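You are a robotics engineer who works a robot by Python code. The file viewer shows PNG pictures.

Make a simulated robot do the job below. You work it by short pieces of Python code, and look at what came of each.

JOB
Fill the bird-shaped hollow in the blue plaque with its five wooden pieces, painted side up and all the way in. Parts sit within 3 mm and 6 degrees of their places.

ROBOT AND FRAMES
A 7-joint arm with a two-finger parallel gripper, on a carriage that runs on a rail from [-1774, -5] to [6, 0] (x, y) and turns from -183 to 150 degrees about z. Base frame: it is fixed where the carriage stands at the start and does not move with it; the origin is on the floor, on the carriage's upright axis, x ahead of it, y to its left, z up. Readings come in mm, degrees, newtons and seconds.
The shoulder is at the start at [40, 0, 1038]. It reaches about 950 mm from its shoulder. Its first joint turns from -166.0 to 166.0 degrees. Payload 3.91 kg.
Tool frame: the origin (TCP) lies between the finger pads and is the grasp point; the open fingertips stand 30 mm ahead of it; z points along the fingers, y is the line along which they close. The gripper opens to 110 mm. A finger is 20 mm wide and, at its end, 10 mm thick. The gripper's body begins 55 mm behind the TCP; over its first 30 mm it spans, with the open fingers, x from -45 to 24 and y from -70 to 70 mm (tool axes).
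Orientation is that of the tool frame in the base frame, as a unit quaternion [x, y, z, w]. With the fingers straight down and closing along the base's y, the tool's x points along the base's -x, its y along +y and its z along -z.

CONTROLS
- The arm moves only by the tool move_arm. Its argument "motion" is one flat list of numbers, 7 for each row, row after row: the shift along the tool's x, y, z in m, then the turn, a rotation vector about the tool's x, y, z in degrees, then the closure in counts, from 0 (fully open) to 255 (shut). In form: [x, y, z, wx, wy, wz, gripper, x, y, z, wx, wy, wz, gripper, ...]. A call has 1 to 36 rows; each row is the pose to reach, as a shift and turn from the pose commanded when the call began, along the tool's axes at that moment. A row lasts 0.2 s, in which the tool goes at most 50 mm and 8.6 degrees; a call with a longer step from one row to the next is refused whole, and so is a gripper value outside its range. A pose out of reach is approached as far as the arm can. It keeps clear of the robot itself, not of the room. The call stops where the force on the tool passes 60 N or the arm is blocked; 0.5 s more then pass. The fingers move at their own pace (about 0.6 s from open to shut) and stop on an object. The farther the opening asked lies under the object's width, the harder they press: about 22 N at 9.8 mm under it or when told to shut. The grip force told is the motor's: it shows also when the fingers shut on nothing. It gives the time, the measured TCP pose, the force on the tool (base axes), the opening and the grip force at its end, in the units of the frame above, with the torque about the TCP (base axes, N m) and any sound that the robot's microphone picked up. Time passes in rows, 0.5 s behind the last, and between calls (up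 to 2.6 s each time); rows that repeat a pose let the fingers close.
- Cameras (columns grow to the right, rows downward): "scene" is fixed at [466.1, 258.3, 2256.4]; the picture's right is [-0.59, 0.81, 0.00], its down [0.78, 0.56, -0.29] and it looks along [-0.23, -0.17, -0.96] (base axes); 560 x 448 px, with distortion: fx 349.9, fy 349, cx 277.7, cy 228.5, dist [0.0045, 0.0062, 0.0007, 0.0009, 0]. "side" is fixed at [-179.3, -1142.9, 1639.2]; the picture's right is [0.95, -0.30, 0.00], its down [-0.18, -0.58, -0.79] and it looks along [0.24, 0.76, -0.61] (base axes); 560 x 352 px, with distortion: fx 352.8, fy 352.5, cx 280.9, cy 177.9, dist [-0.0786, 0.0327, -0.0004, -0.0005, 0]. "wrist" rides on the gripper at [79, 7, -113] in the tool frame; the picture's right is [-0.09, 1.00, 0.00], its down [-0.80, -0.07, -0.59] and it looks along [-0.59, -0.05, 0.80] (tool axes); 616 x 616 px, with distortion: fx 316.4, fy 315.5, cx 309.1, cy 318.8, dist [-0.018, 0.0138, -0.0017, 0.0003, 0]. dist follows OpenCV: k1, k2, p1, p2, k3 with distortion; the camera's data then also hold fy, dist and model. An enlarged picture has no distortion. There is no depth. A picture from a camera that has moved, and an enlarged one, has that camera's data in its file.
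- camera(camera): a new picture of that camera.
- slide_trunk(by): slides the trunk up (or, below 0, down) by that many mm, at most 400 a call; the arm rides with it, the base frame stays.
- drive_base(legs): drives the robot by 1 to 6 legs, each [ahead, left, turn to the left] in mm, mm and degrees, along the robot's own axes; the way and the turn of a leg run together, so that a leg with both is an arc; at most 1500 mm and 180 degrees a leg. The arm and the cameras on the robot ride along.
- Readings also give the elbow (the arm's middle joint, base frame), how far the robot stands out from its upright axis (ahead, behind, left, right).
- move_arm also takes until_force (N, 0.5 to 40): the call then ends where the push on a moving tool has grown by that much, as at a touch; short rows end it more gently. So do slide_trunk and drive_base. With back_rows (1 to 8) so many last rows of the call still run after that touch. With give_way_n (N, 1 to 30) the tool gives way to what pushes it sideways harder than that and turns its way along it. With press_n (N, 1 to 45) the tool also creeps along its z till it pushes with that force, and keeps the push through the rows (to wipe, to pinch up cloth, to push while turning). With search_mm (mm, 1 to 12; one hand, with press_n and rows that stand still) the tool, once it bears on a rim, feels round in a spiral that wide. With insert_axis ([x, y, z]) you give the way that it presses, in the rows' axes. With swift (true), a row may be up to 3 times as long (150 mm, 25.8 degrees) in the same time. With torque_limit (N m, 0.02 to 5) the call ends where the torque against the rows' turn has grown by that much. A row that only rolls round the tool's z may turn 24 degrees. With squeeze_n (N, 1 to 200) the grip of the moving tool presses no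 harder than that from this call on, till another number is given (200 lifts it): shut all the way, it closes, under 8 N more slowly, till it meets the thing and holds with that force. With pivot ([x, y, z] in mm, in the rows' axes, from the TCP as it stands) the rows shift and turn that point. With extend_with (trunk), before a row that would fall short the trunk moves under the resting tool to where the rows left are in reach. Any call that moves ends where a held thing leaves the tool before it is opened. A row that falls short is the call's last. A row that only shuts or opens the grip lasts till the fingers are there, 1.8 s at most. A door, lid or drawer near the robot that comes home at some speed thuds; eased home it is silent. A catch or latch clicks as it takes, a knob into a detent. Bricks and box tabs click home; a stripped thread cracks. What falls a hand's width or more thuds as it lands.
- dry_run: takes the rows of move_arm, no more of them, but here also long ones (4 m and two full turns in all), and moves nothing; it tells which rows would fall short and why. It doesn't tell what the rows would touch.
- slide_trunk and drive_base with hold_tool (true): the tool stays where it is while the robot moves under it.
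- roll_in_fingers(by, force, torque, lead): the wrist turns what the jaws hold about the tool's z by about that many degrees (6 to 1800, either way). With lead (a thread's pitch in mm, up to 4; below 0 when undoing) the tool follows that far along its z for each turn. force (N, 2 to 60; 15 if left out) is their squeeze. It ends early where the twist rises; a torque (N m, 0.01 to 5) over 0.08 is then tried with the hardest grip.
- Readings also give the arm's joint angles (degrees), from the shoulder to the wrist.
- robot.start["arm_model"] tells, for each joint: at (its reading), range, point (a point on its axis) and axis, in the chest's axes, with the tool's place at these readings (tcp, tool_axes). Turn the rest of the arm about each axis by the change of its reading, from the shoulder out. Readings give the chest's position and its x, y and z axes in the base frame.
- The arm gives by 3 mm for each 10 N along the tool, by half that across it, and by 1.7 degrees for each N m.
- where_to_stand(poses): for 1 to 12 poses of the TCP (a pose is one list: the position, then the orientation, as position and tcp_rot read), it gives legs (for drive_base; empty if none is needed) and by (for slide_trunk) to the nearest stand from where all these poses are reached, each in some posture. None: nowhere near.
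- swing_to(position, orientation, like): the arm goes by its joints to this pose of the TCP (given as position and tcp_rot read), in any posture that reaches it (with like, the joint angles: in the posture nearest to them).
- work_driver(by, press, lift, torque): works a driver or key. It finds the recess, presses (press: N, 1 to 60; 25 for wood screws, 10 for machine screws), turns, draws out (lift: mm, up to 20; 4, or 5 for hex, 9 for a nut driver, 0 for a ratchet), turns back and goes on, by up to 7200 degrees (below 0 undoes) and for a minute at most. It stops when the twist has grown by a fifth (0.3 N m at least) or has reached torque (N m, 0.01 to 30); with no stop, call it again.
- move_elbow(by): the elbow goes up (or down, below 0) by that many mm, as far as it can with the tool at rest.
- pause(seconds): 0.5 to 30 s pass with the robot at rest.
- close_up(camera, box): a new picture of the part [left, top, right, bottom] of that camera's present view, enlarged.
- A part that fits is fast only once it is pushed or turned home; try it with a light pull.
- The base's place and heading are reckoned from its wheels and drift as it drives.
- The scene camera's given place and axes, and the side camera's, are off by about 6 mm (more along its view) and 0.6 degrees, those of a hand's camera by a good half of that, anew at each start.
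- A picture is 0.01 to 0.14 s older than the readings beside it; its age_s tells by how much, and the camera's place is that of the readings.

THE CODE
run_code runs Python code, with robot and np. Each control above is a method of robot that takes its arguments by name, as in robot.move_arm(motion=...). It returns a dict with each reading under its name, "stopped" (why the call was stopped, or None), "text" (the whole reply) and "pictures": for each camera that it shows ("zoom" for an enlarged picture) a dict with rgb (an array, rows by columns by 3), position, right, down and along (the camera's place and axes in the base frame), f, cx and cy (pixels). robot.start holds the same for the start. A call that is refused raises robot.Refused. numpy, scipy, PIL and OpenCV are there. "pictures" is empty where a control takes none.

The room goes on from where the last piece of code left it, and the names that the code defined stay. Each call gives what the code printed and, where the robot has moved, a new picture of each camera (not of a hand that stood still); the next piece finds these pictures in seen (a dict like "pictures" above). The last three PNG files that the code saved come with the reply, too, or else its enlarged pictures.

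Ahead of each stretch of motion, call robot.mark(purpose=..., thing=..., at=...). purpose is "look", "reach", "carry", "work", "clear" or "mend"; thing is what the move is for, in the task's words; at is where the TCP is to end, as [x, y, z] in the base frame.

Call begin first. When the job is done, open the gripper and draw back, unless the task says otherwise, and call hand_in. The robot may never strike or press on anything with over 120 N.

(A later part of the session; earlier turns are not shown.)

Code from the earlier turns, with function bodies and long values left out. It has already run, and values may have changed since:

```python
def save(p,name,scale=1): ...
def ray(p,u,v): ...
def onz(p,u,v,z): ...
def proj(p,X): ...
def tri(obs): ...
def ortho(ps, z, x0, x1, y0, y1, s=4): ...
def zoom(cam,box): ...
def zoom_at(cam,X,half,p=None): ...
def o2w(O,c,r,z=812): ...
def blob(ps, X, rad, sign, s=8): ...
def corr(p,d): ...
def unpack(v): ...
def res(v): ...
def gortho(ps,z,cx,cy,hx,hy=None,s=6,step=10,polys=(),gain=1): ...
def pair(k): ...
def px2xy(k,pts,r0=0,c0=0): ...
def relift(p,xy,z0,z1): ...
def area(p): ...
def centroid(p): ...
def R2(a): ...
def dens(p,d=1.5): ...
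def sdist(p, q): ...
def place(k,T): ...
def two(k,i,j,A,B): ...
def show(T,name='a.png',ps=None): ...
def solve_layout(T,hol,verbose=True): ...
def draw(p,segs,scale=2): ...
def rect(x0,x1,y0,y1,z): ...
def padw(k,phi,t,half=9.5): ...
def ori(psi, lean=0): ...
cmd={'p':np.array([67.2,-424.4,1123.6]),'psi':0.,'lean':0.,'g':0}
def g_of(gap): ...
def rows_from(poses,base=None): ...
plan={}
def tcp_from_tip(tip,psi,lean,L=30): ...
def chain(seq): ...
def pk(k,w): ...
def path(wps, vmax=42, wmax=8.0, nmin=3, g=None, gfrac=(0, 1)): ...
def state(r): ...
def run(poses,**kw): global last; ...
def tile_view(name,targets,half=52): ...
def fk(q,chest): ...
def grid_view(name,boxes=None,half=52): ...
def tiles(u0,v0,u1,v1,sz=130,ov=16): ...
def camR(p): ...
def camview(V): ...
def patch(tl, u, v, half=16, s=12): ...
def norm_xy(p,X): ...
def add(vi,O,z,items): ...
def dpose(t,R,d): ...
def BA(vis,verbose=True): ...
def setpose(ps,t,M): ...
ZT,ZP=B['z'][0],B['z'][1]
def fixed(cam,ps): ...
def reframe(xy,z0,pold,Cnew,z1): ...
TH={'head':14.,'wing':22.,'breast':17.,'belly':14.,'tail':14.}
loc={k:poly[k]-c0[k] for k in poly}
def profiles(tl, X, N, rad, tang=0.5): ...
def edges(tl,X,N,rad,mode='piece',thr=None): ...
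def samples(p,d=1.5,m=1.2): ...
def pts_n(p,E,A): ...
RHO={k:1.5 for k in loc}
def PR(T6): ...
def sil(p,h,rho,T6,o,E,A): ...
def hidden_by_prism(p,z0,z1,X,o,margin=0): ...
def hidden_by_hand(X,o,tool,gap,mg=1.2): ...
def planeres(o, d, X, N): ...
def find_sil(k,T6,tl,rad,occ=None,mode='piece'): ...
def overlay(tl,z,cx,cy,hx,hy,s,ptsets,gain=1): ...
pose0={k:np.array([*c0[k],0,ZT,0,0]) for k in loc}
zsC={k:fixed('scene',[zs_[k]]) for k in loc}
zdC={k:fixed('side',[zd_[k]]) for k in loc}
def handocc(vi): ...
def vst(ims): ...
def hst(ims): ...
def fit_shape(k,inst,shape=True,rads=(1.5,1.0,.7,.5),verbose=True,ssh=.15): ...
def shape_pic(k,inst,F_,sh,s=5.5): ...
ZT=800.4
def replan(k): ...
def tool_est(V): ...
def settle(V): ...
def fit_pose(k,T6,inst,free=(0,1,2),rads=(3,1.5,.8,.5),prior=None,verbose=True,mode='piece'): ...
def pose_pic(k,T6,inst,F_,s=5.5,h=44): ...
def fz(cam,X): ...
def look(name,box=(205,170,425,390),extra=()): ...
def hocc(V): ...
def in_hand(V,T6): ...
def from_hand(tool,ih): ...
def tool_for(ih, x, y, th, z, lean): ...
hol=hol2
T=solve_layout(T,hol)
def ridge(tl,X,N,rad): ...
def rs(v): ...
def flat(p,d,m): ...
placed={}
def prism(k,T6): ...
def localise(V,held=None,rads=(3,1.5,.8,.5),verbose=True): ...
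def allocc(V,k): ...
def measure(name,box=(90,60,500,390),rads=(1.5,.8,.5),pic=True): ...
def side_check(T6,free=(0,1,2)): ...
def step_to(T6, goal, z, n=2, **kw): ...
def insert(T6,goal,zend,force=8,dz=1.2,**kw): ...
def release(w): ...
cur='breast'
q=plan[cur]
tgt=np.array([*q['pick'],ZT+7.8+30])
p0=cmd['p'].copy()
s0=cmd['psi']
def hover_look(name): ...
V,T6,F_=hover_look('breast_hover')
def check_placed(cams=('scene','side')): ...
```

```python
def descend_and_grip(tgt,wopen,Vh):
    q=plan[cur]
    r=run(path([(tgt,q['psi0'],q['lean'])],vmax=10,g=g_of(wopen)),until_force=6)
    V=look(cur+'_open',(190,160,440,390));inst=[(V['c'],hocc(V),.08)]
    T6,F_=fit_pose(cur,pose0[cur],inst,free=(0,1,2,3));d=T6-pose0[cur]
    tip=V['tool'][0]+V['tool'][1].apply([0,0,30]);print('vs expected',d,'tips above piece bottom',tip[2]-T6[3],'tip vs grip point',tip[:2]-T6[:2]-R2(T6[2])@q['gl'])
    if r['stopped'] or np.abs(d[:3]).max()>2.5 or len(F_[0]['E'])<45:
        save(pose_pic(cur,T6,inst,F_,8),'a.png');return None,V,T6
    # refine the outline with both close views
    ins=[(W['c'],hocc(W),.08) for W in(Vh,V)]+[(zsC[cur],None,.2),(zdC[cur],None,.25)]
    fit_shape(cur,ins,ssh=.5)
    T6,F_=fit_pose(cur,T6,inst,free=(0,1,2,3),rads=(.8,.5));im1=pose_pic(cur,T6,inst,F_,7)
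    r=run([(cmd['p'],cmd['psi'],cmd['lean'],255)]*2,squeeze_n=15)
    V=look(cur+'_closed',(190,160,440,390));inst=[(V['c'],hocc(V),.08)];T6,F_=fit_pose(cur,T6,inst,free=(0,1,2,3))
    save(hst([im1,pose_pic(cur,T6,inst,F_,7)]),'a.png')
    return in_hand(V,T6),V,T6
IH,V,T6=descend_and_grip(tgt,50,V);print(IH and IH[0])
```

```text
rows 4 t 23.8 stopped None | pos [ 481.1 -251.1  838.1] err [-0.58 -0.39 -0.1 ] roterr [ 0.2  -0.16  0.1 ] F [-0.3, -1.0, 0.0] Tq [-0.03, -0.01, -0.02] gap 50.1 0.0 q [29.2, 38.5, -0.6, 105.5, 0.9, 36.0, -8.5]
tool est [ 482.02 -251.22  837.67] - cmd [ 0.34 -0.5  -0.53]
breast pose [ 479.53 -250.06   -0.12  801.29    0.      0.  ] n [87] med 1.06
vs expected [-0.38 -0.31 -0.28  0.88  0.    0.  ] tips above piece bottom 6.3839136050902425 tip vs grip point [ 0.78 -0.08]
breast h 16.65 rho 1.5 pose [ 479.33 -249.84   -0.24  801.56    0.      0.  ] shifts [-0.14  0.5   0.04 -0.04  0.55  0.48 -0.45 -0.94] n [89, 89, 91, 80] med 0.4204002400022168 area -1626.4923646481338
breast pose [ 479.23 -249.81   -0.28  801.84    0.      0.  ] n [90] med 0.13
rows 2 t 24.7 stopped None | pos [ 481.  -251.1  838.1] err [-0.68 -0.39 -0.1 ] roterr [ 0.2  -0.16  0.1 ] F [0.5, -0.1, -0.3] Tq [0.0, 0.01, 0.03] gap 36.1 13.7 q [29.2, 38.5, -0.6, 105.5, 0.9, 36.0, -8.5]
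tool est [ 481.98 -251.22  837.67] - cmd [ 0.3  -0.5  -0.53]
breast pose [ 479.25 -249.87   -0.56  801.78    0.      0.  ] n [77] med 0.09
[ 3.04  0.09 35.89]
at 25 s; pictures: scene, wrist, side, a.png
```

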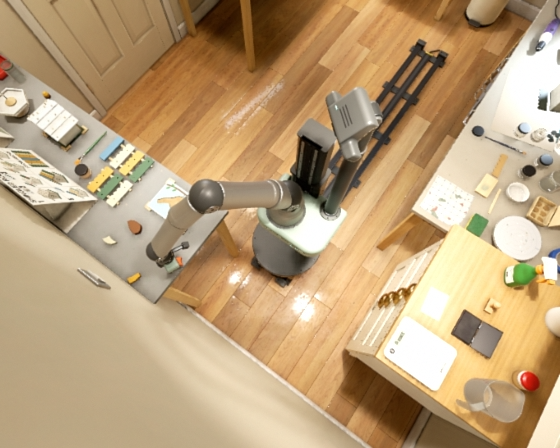

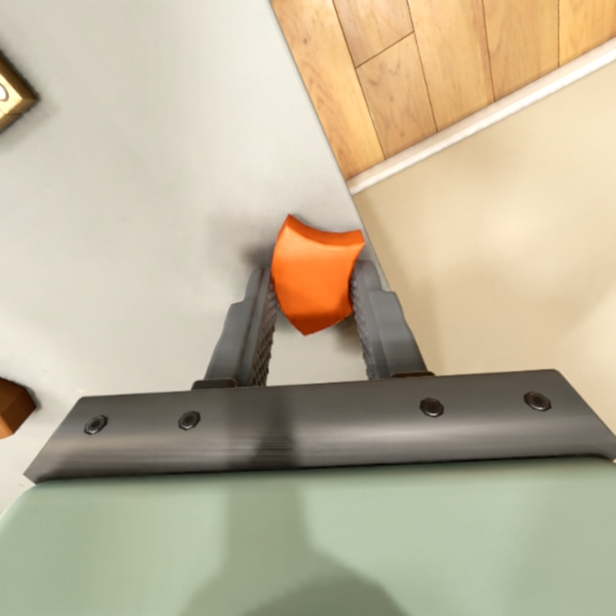

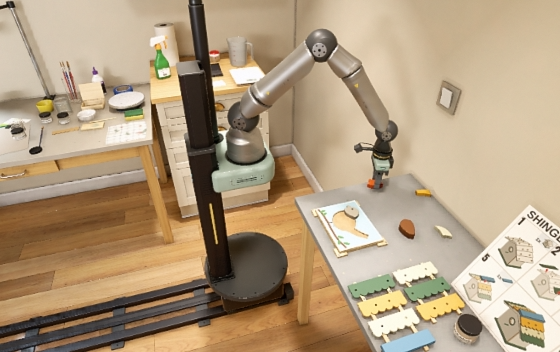

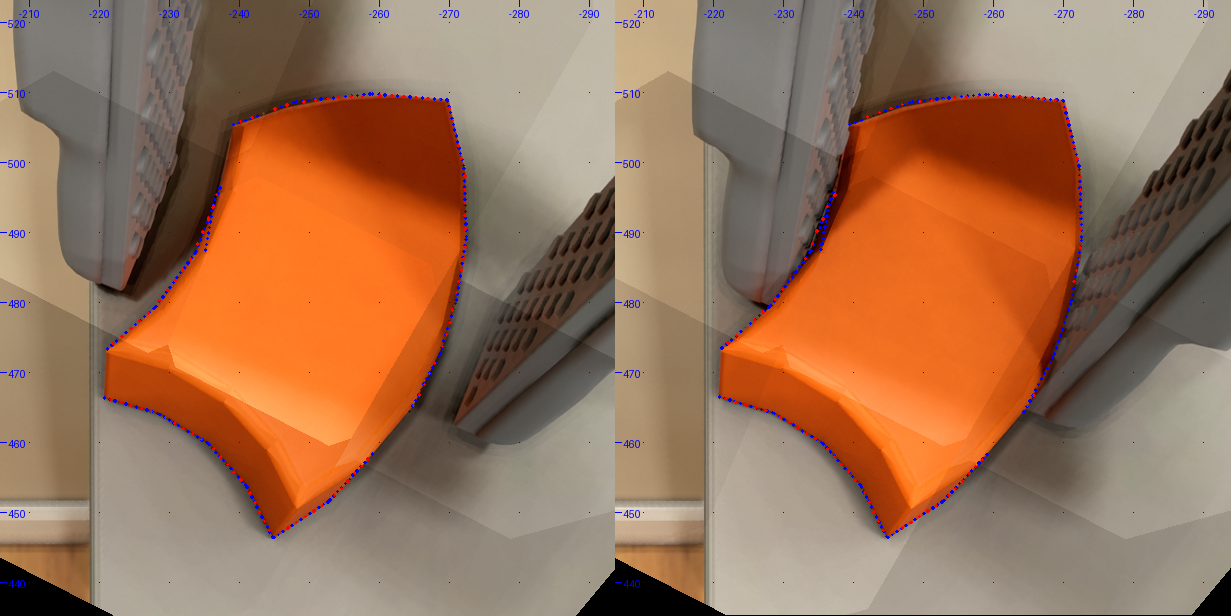

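```python
T=solve_layout(T,hol);print(T)
from scipy.optimize import minimize
wall=None
def clear(k,x):
    p=place(k,x);q=dens(p,.7);out={'wall':(-sdist(hol,q)).min()-.85}
    out['wall']=min(out['wall'],sdist(p,hol).min()-.85)
    for j,t in placed.items():
        if j!=k: pj=place(j,t[:3]);out[j]=min(sdist(pj,q).min(),sdist(p,pj).min())
    return {a:round(float(b),2) for a,b in out.items()}
def entry(k,lim):
    f=lambda d:-min(clear_raw(k,T[k]+d))+3*max(0,np.hypot(d[0],d[1])-lim)+.05*abs(d[2])+.02*np.hypot(d[0],d[1])
    best=min((minimize(f,d0,method='Nelder-Mead',options=dict(xatol=.02,fatol=.005,initial_simplex=np.vstack([d0,d0+np.eye(3)*.5]))) for d0 in(np.zeros(3),np.array([.5,-.5,0]),np.array([-.5,.5,0]))),key=lambda s:s.fun)
    return T[k]+best.x
def clear_raw(k,x):
    p=place(k,x);q=dens(p,1.5);o=[min((-sdist(hol,q)).min(),sdist(p,hol).min())-.85]
    for j,t in placed.items():
        if j!=k: pj=place(j,t[:3]);o.append(min(sdist(pj,q).min(),sdist(p,pj).min()))
    return o
en=entry(cur,2.);print('entry',en-T[cur],clear(cur,en),'place',clear(cur,T[cur]))
def carry(goal,zb,lift=50,vmax=26,via=None):
    pp,psi=tool_for(IH,*goal,zb,cmd['lean']);print(pp,psi);ln=cmd['lean']
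    robot.mark(purpose='carry',thing=cur+' piece',at=[float(x) for x in pp-[0,0,zb-ZP+5.3]])
    p0=cmd['p'].copy();s0=cmd['psi'];sg=np.sign(psi-s0);u=(pp-p0)*[1,1,0];u/=np.linalg.norm(u)
    return run(path([(p0+u*3+[0,0,26],s0+3*sg,ln),((p0+pp)/2+[0,0,lift],(s0+psi)/2,ln),(pp-u*3+[0,0,18],psi-3*sg,ln),(pp,psi,ln)],vmax=vmax))
r=carry(en,ZP+12.5,lift=44)
V,T6,e=measure('breast_over',box=(90,60,560,390));side_check(T6)
```

```text
gaps [1.15 0.82] rms 0.10756099858709878
{'head': array([ 317.86, -376.44, -103.91]), 'wing': array([ 285.09, -421.31,  -14.78]), 'breast': array([ 273.59, -377.13, -134.24]), 'belly': array([ 250.82, -413.86,  173.8 ]), 'tail': array([ 297.93, -471.75,  150.13])}
entry [-0.35 -1.97  2.38] {'wall': 1.51, 'head': 1.51} place {'wall': 0.04, 'head': 0.87}
[ 270.48 -380.39  866.08] -153.1911412327414
rows 19 t 28.8 stopped None | pos [ 270.9 -378.8  865.2] err [ 0.42  1.59 -0.88] roterr [ 0.03 -0.11 -0.1 ] F [-0.2, 0.0, 0.1] Tq [-0.04, 0.01, -0.01] gap 36.1 13.9 q [31.4, 33.0, -33.1, 118.2, 29.7, 37.1, 68.7]
loc d [ 0.11 -0.59  0.51  0.08 -0.01  0.05] n [90, 198, 122] med 0.3 tool [ 270.35 -379.27  866.3 ] - cmd [-0.13  1.12  0.23]
piece [ 272.9  -377.89 -131.97  829.99    0.6    -0.12] n 77 slip [-0.27 -0.   -0.07 -0.44  0.24 -0.1 ]
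OFF PLACE [-0.69 -0.75  2.27] bottom over rim 12.3
side [0.13 0.55 0.64 0.   0.   0.  ] 46
scene [ 0.65  0.34 -0.59  0.    0.    0.  ] 43
at 29 s; pictures: scene, wrist, side, a.png, b.png
```

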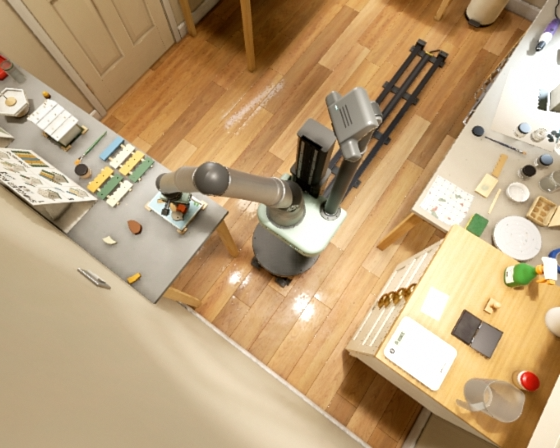

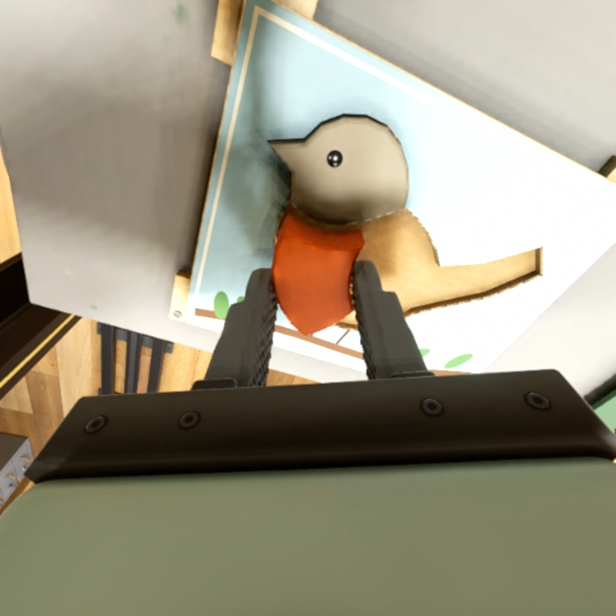

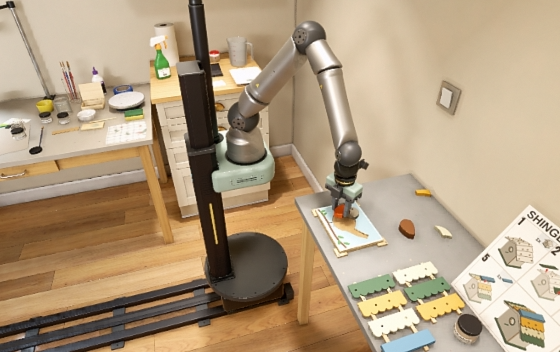

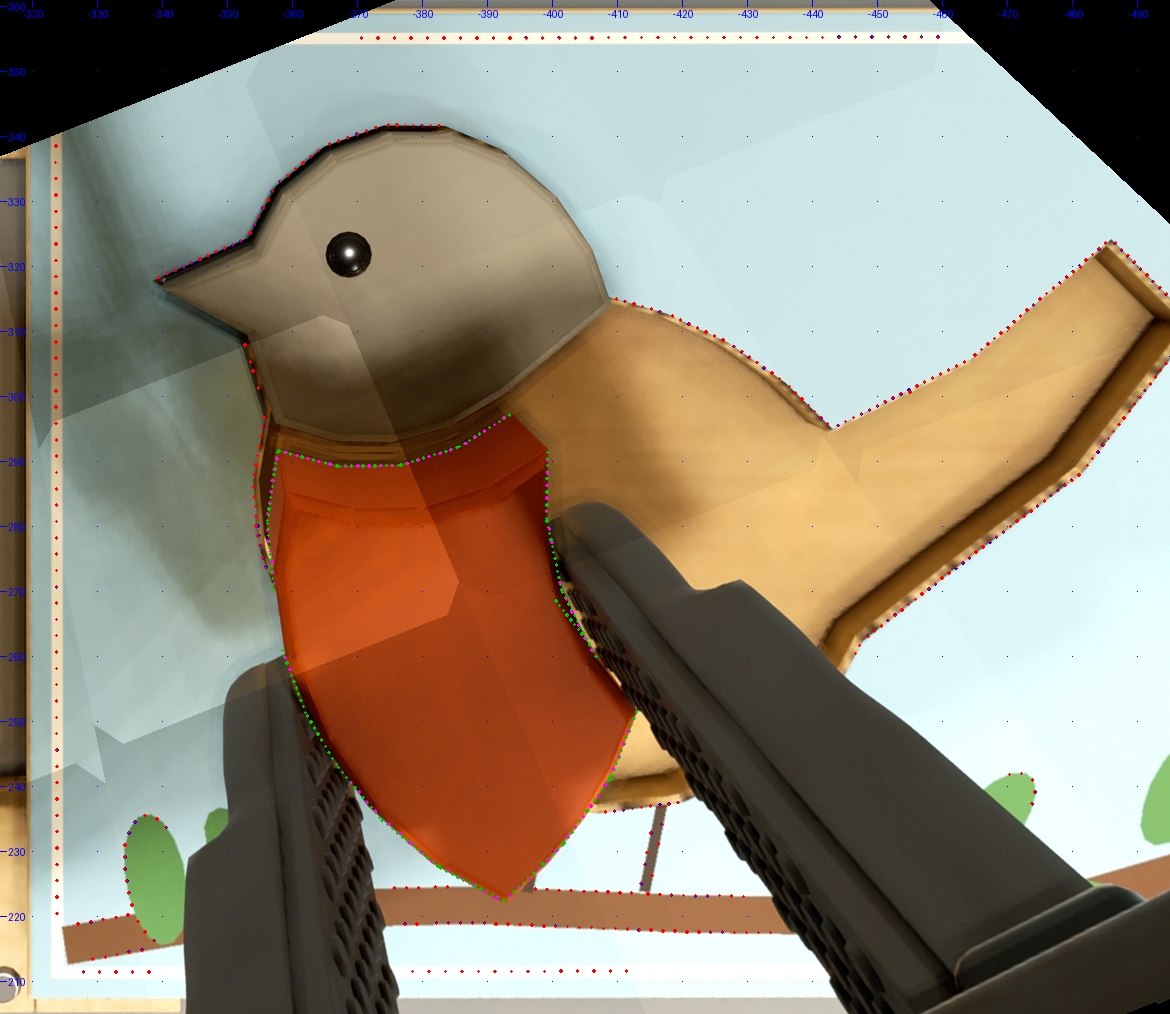

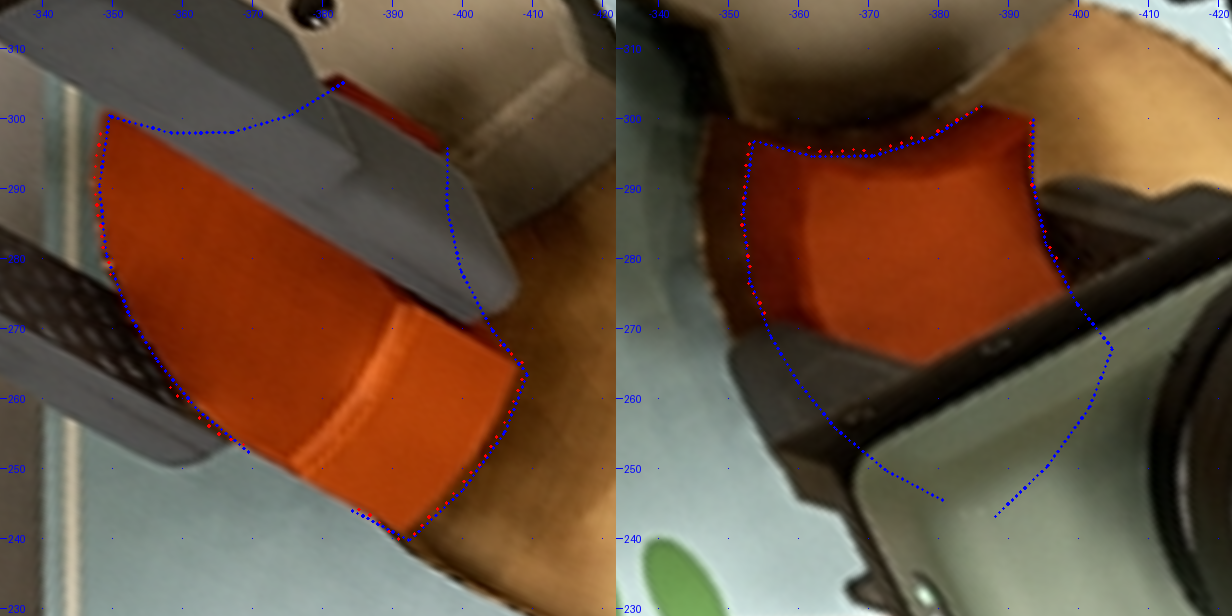

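```python
Th=T6.copy();Th[:2]+=[.3,.2];Th[3]+=.4;IH=in_hand(V,Th)
print('head now',fit_pose('head',placed['head'],[(V['c'],lambda X,o,s:allocc(V,'head')(X,o,s)|hidden_by_prism(*prism(cur,T6),X,o,1),.08)],rads=(.8,.5))[0]-placed['head'])
def seat(en,goal,zfrom,force=8,zin=-3.2,dz=2.5,bias=(0,0,0)):
    ln=cmd['lean'];ps=[];b=np.array(bias,float)
    def add(x,z):
        p,psi=tool_for(IH,*x,z,ln);ps.append((p+b,psi,ln,cmd['g']))
    for z in np.linspace(zfrom,ZP+1.5,max(2,int(np.ceil((zfrom-ZP-1.5)/dz))+1))[1:]: add(en,z)
    for z in np.linspace(ZP+1.5,ZP+zin,4)[1:]: add(en,z)
    if np.abs(np.array(goal)-en).max()>.15:
        for a in(.4,.8,1): add(en+(np.array(goal)-en)*a,ZP+zin-.7*a)
    for z in(-4.9,-5.9,-6.9,-7.9): add(goal,ZP+z)
    r=run(ps,until_force=force)
    if r['stopped']:
        import re;i=int(re.search(r'row (\d+)',r['stopped']).group(1))-1
        cmd.update(p=ps[i][0].copy(),psi=ps[i][1]);print('stopped in row',i+1,'of',len(ps))
    return r
r=seat(en,T[cur]+[.25,.3,0],Th[3])
V,T6,e=measure('breast_in',box=(90,60,560,390));print(clear(cur,T6[:3]))
```

```text
head pose [ 318.01 -376.15 -103.65  812.39    0.1     0.33] n [69] med 0.31
head now [-0.16 -0.08  0.14  0.    0.    0.  ]
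rows 15 t 32.6 stopped stopped in row 15: the force on the tool changed by as much as was asked; the commanded pose now lies on the row's line, as far along as the tool got | pos [ 271.5 -377.   850.1] err [0.51 1.21 4.39] roterr [0.11 0.02 0.09] F [0.2, 0.6, 0.7] Tq [-0.03, -0.02, 0.01] gap 36.1 13.7 q [32.1, 35.0, -32.0, 118.6, 32.1, 35.0, 69.1]
clock: 32.6
position: [271.5, -377.0, 850.1]
tcp_rot: [0.977, 0.213, 0.0, -0.001]
contact_force: [0.2, 0.6, 0.7]
ft_torque: [-0.03, -0.02, 0.01]
finger_gap: 36.1
finger_force: 13.7
joint angles: [32.1, 35.0, -32.0, 118.6, 32.1, 35.0, 69.1]
elbow: [236.5, -145.0, 1330.4]
joints allow a turn about the tool's z of: [130.0, -320.0]
trunk travel left (down, up): [-483.0, 107.0]
robot x, y, heading: [1.1, 0.6, 0.0]
stands out: [371.0, 1985.0, 232.0, 439.0]
chest position: [-0.3, -0.7, 1038.1]
chest axes: [[1.0, 0.0, 0.0], [0.0, 1.0, 0.0], [0.0, 0.0, 1.0]]
stopped in row 15: the force on the tool changed by as much as was asked; the commanded pose now lies on the row's line, as far along as the tool got
stopped in row 15 of 15
loc d [ 0.09 -0.96 -0.2  -0.   -0.11 -0.05] n [59, 179, 84] med 0.32 tool [ 270.99 -377.84  848.98] - cmd [0.   0.36 3.27]
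piece [ 273.77 -376.54 -134.23  812.86    0.63    0.08] n 45 slip [-0.15 -0.1   0.01 -0.2   0.14  0.24]
OFF PLACE [0.18 0.59 0.01] bottom over rim -4.83
{'wall': -0.53, 'head': 0.76}
at 33 s; pictures: scene, wrist, side, a.png
```

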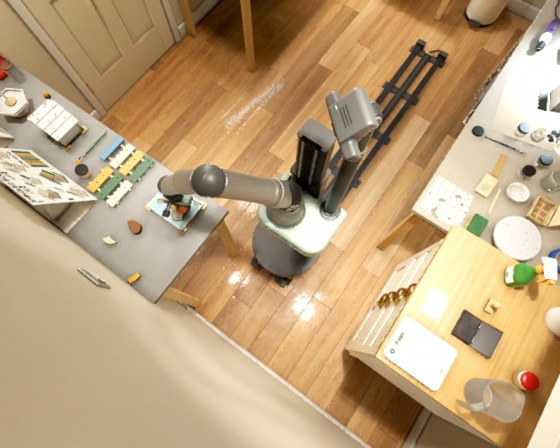

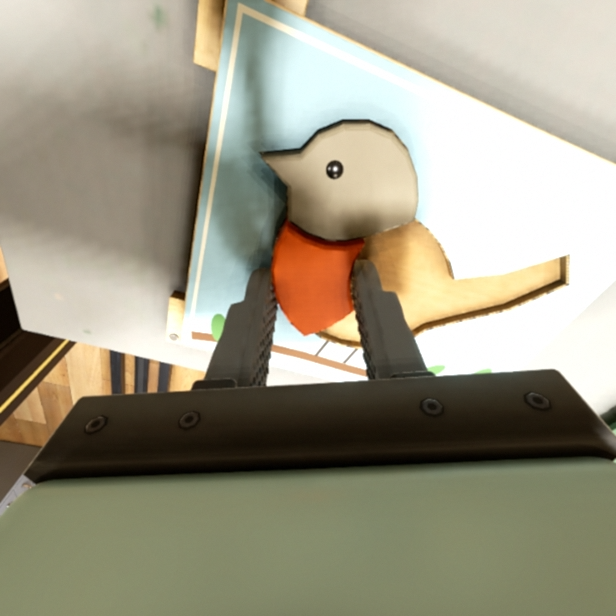

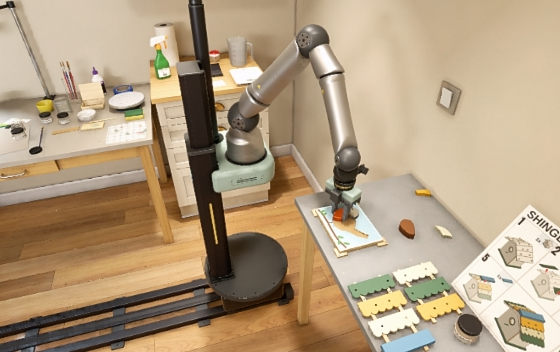

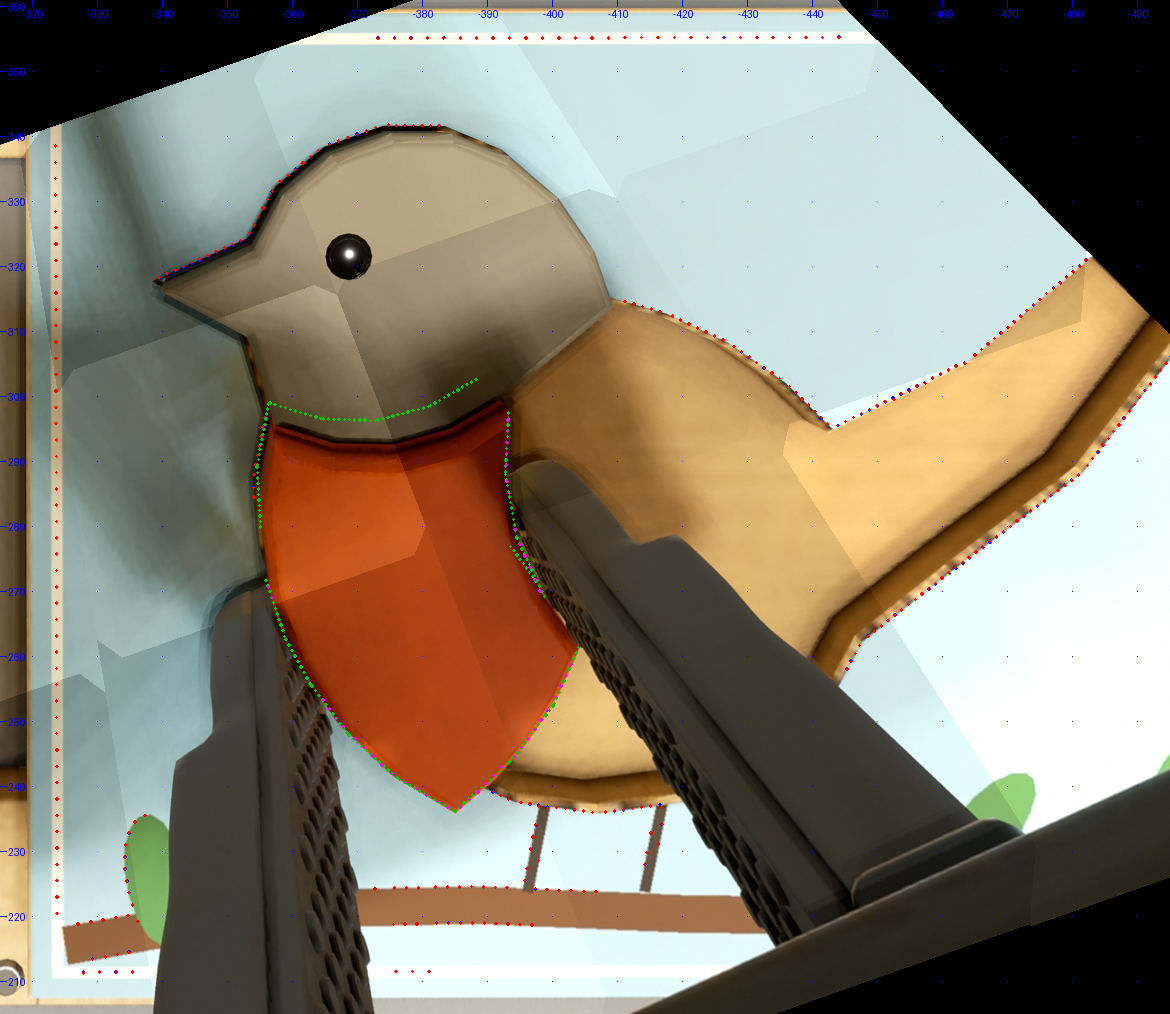

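```python
placed['head'][:3]+=[-.1,-.05,.1]
placed['breast']=T6.copy();placed['breast'][3]=ZP-5.2;cmd['p'][2]=V['tool'][0][2]-.3
replan('belly');q=plan['belly']
for ln in(7,8,9,10):
    tg=tcp_from_tip([*q['pick'],ZT+7.4],q['psi0'],ln)
    print(ln,robot.dry_run(motion=rows_from([(cmd['p']+[0,0,30],cmd['psi'],0,0),(tg+[0,0,35],q['psi0'],ln,0),(tg,q['psi0'],ln,0)]))['text'])
a=fixed('scene',[zoom('scene',[20,150,150,255])]);b=fixed('side',[zoom('side',[400,190,560,330])])
save(gortho(a,ZT,560,-620,130,160,s=3),'a.png');save(b[0],'b.png',1.5)
```

```text
belly {'w': np.float64(26.76728965348308), 'gl': array([1.44, 2.93]), 'place': array([ 249.07, -416.62]), 'pick': array([ 573.29, -541.1 ]), 'psi1': 81, 'psi0': np.float64(-93.08327167862655), 'lean': 0} [8.7 9.4] [7.4 9.3]
7 every row is in reach
8 every row is in reach
9 every row is in reach
10 every row is in reach
at 33 s; pictures: scene, wrist, side, a.png, b.png
```

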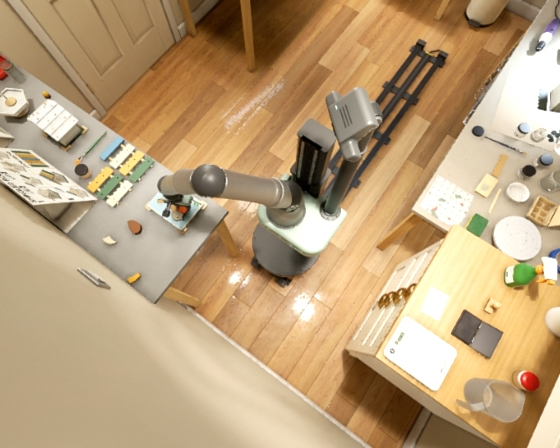

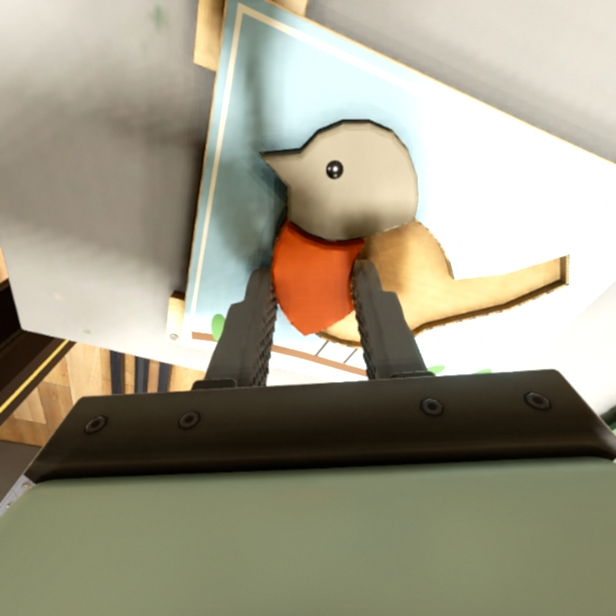

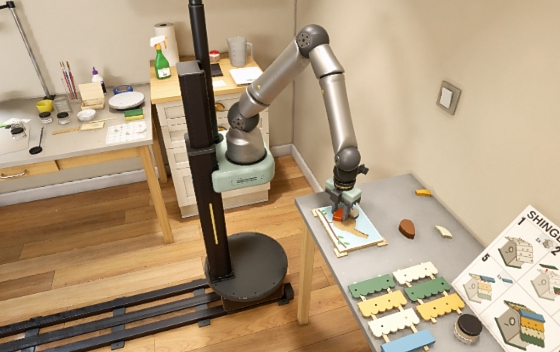

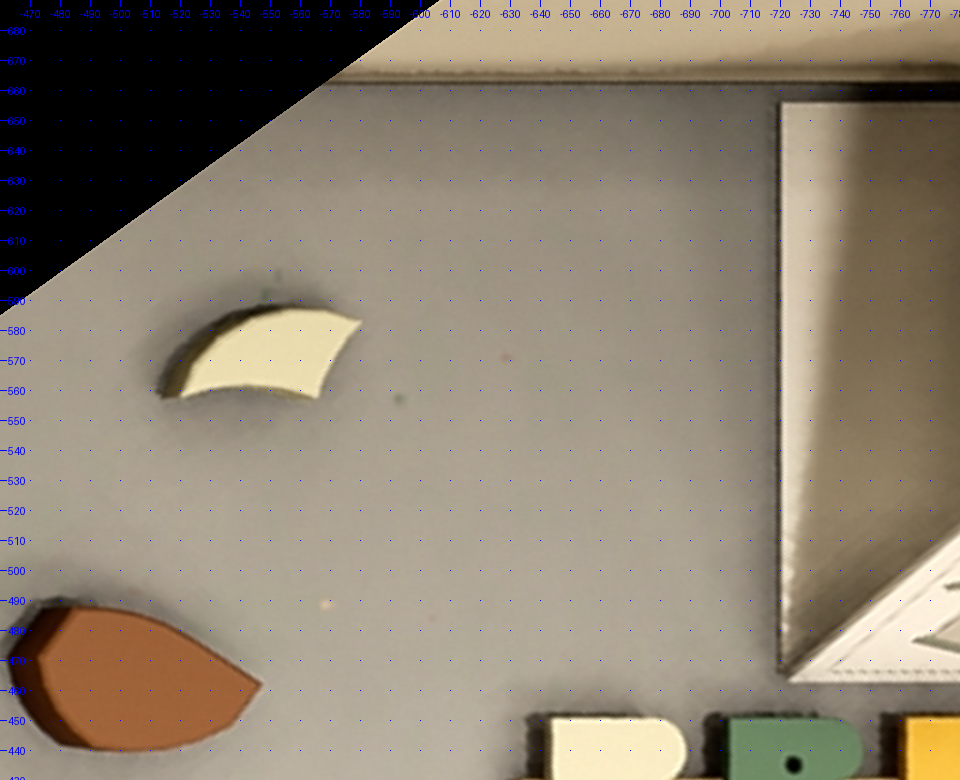

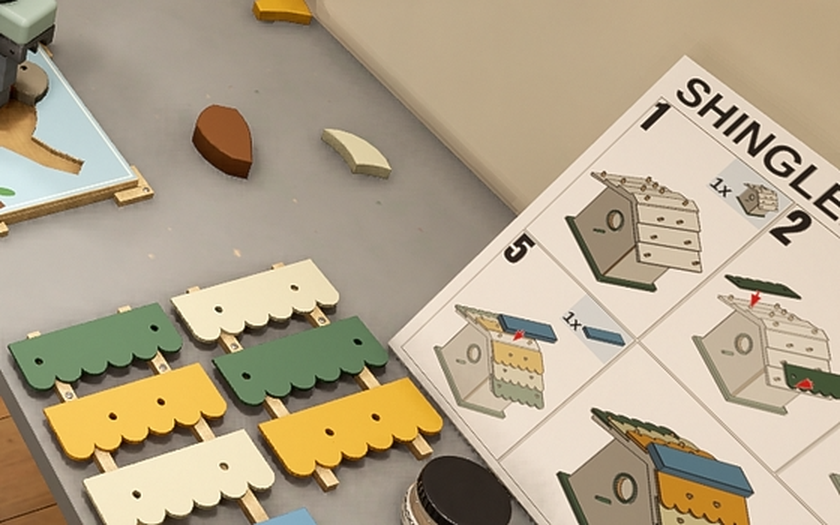

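```python
release(44)
cur='belly';q=plan[cur];q['lean']=8;tgt=tcp_from_tip([*q['pick'],ZT+7.9],q['psi0'],8)
robot.mark(purpose='reach',thing='belly piece',at=[float(x) for x in tgt])
p0=cmd['p'].copy();s0=cmd['psi']
r=run(path([(p0+[0,0,22],s0,0),((p0+tgt)/2+[0,0,50],s0+(q['psi0']-s0)*.7,5),(tgt+[-5,2,34],q['psi0'],8),(tgt+[0,0,19],q['psi0'],8)],vmax=36,g=g_of(46),gfrac=(.3,.9)))
V,T6,F_=hover_look('belly_hover')
check_placed();
```

```text
rows 1 t 33.1 stopped None | pos [ 271.5 -377.   850.1] err [0.51 1.21 1.42] roterr [0.11 0.02 0.09] F [0.3, 0.4, -0.1] Tq [0.0, -0.03, 0.01] gap 44.2 0.0 q [32.1, 35.0, -32.0, 118.6, 32.1, 35.0, 69.1]
rows 13 t 36.2 stopped None | pos [ 575.3 -538.   857.8] err [ 1.78 -1.07  0.79] roterr [ 0.06  0.09 -0.25] F [-0.2, 0.1, 0.2] Tq [-0.01, -0.01, -0.03] gap 44.9 0.1 q [39.6, 78.0, -21.2, 22.4, 14.9, 75.6, 47.0]
tool est [ 574.39 -538.23  857.72] - cmd [ 0.87 -1.3   0.71]
belly pose [ 571.25 -544.25    0.04  799.06    0.      0.  ] n [83] med 1.06
vs expected [-0.58 -0.23  0.33 -1.04  0.    0.  ]
at 36 s; pictures: scene, wrist, side, a.png, b.png
```

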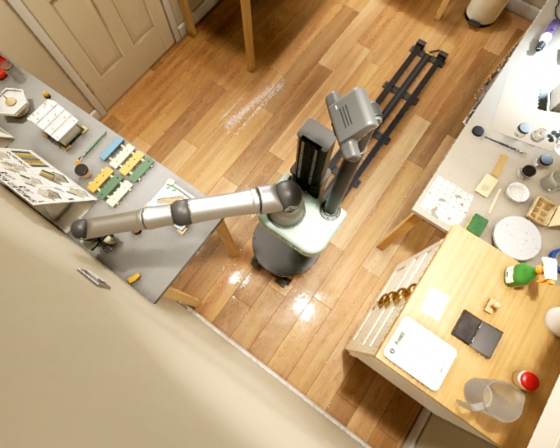

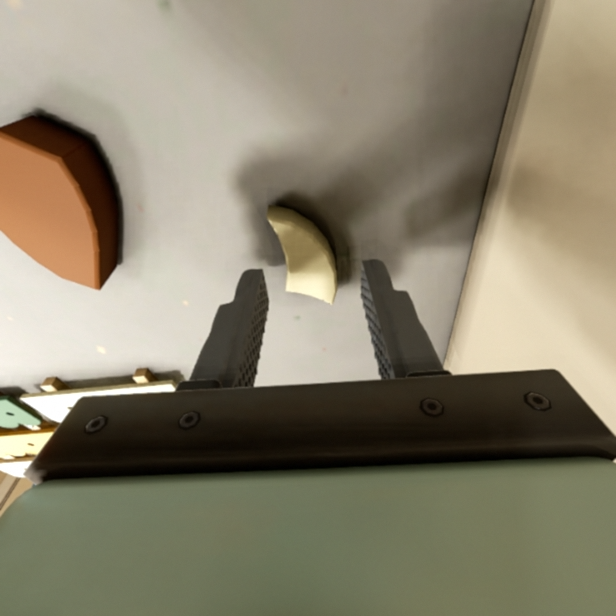

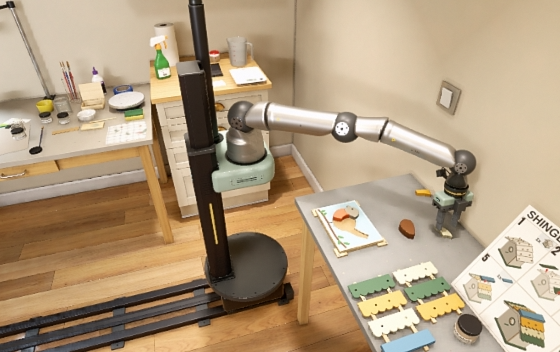

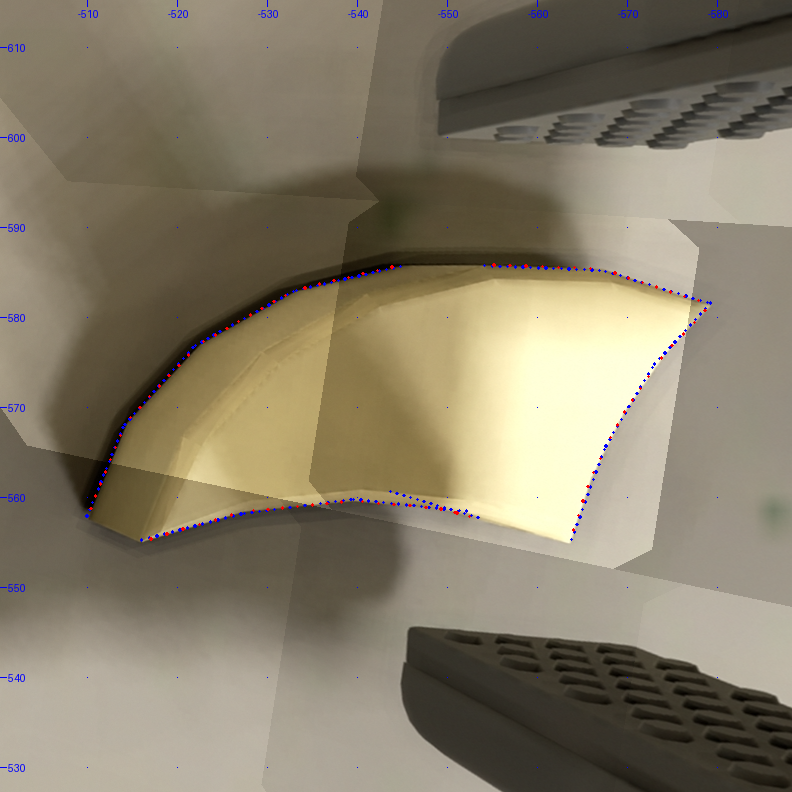

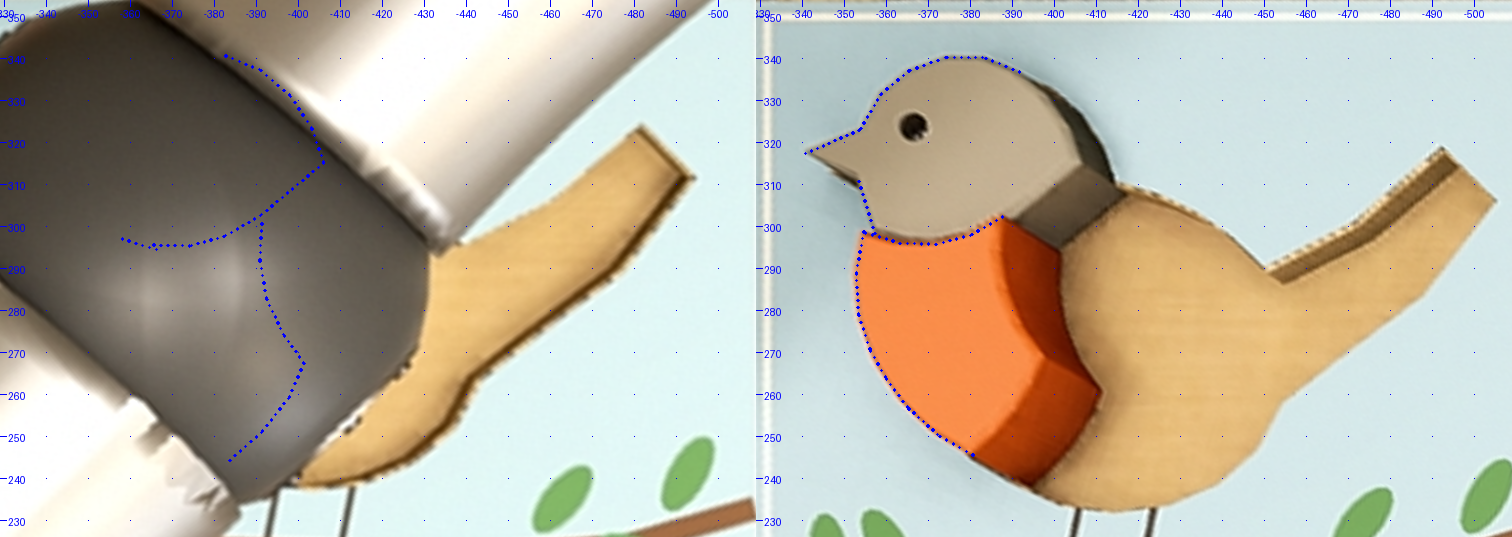

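```python
Vw=settle(grid_view('belly_hover_w',tiles(0,100,140,310,sz=140)))
Tw,_=fit_pose('wing',pose0['wing'],[(Vw['c'],None,.08)],free=(0,1,2,3));print('wing seen',Tw-pose0['wing'])
tgt2=tgt+[-.5,-.2,-.5]
IH,V,T6=descend_and_grip(tgt2,40,V);print(IH and IH[0])
```

```text
wing pose [ 463.01 -494.45   -0.11  800.83    0.      0.  ] n [79] med 0.42
wing seen [ 0.05  0.37  0.04 -0.24  0.    0.  ]
rows 4 t 37.8 stopped None | pos [ 574.5 -537.5  837.7] err [ 1.48 -0.37  0.19] roterr [-0.03  0.2   0.14] F [1.2, 0.0, 0.0] Tq [0.0, 0.01, -0.01] gap 40.1 0.3 q [39.3, 78.5, -20.9, 24.7, 14.9, 72.9, 46.4]
tool est [ 573.92 -537.75  838.2 ] - cmd [ 0.91 -0.62  0.69]
belly pose [ 572.06 -544.34    0.22  799.28    0.      0.  ] n [83] med 0.7
vs expected [ 0.22 -0.32  0.5  -0.82  0.    0.  ] tips above piece bottom 9.205124409108521 tip vs grip point [ 0.13 -0.51]
belly h 14.11 rho 1.51 pose [ 571.92 -543.91   -0.1   799.73    0.      0.  ] shifts [-0.55  0.16  0.23 -0.1   0.01 -0.31  0.31  0.26] n [83, 83, 85, 86] med 0.25938520749996147 area -1090.8781035693987
belly pose [ 572.16 -543.92   -0.06  799.83    0.      0.  ] n [82] med 0.11
rows 2 t 38.7 stopped None | pos [ 574.5 -537.5  837.6] err [ 1.48 -0.37  0.09] roterr [-0.03  0.2   0.14] F [-0.6, 0.6, -0.3] Tq [0.01, -0.03, 0.01] gap 26.4 13.3 q [39.3, 78.5, -20.9, 24.7, 14.9, 72.9, 46.4]
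tool est [ 573.92 -537.75  838.12] - cmd [ 0.9  -0.62  0.61]
belly pose [ 572.28 -544.07    0.78  800.21    0.      0.  ] n [68] med 0.18
[-1.06 -1.2  38.44]
at 39 s; pictures: scene, wrist, side, a.png
```

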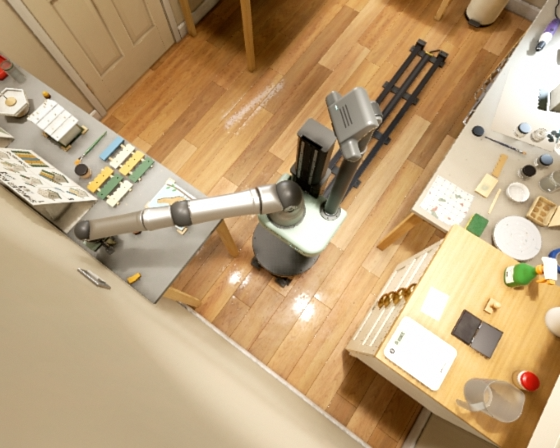

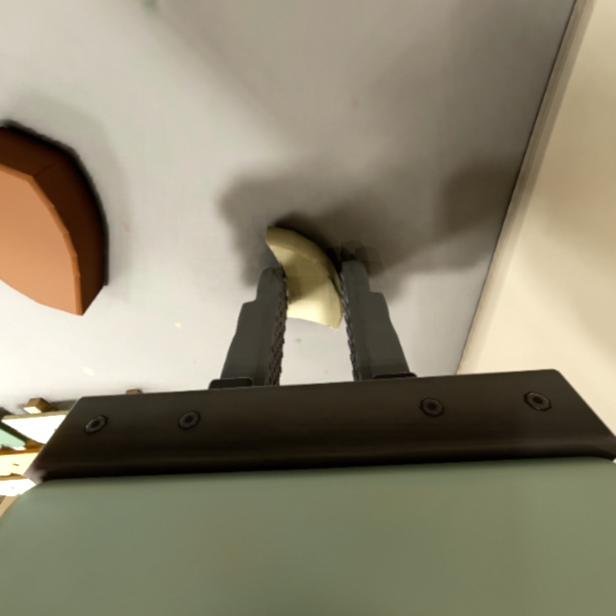

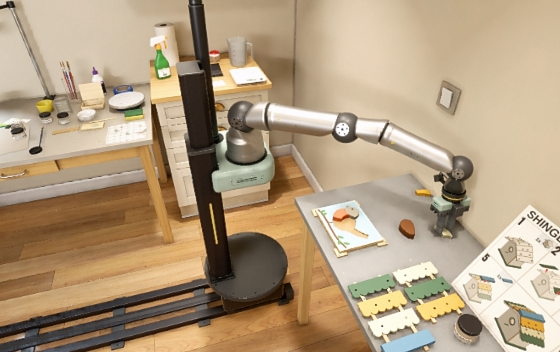

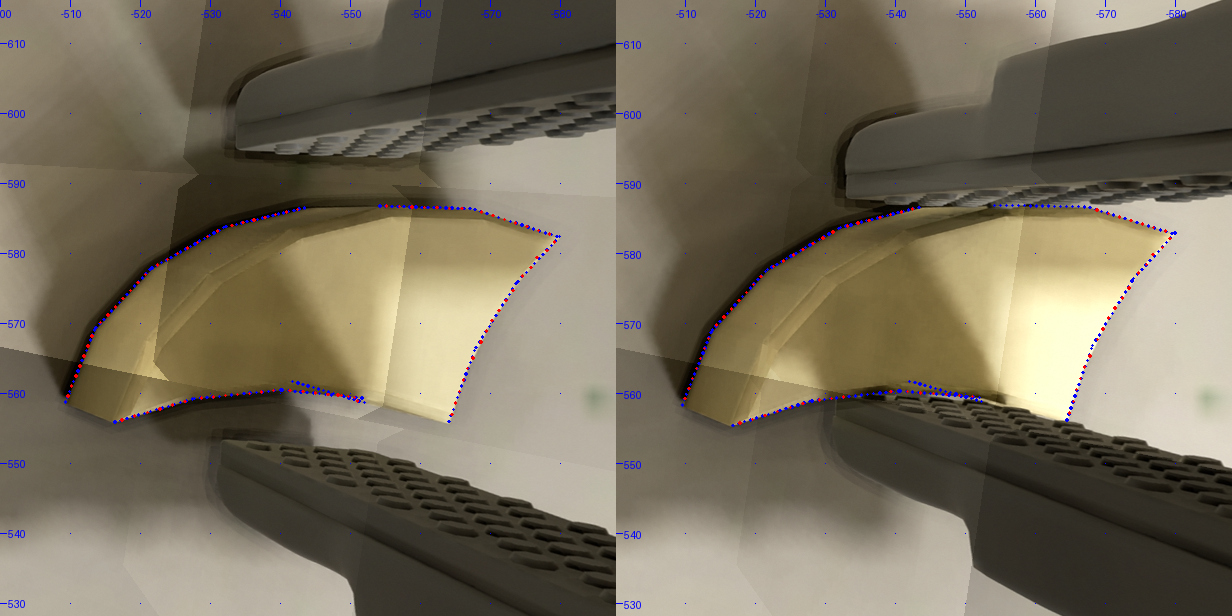

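```python
T=solve_layout(T,hol)
en=entry(cur,2.);print('entry',en-T[cur],clear(cur,en),'place',clear(cur,T[cur]))
def carry(goal,zb,lift=50,vmax=26,fmid=.5,out=3):
    pp,psi=tool_for(IH,*goal,zb,cmd['lean']);print(pp,psi);ln=cmd['lean']
    p0=cmd['p'].copy();s0=cmd['psi'];sg=np.sign(psi-s0);u=(pp-p0)*[1,1,0];u/=np.linalg.norm(u)
    ps=path([(p0+u*out+[0,0,26],s0+2*sg,ln),((p0+pp)/2+[0,0,lift],s0+(psi-s0)*fmid,ln),(pp-u*3+[0,0,16],psi-3*sg,ln),(pp,psi,ln)],vmax=vmax)
    d=robot.dry_run(motion=rows_from(ps))['text'];print(len(ps),d)
    if 'every row is in reach' not in d: return None
    robot.mark(purpose='carry',thing=cur+' piece',at=[float(x) for x in pp-[0,0,zb-ZP+5.3]])
    return run(ps)
r=carry(en,ZP+15.5,lift=44,out=8)
if r:
    V,T6,e=measure('belly_over',box=(60,60,560,390));side_check(T6)
```

```text
gaps [1.15 0.86] rms 0.08743150515967008
entry [ 1.81 -0.75  2.56] {'wall': 1.12, 'head': 34.67, 'breast': 1.12} place {'wall': 0.18, 'head': 35.73, 'breast': 1.2}
[ 250.51 -420.87  871.1 ] 82.53078753903625
25 every row is in reach
rows 25 t 44.2 stopped None | pos [ 250.5 -420.   869.6] err [-0.01  0.87 -1.5 ] roterr [-0.12 -0.03 -0.17] F [-0.4, -0.1, -0.4] Tq [0.0, 0.02, -0.03] gap 26.4 14.1 q [84.7, 35.9, 24.7, 108.4, -13.7, 45.7, -135.5]
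loc d [-0.3   0.28  0.34  0.01 -0.1  -0.01] n [140, 184, 111] med 0.05 tool [ 249.85 -419.49  870.17] - cmd [-0.66  1.37 -0.93]
piece [ 252.04 -413.36  176.11  832.14    0.06   -0.18] n 68 slip [ 0.08  0.04  0.07 -0.11  0.18 -0.25]
OFF PLACE [1.33 0.57 2.44] bottom over rim 14.45
side [-0.03  0.59 -0.21  0.    0.    0.  ] 48
scene [ 0.23 -0.38  0.63  0.    0.    0.  ] 47
at 44 s; pictures: scene, wrist, side, a.png, b.png
```

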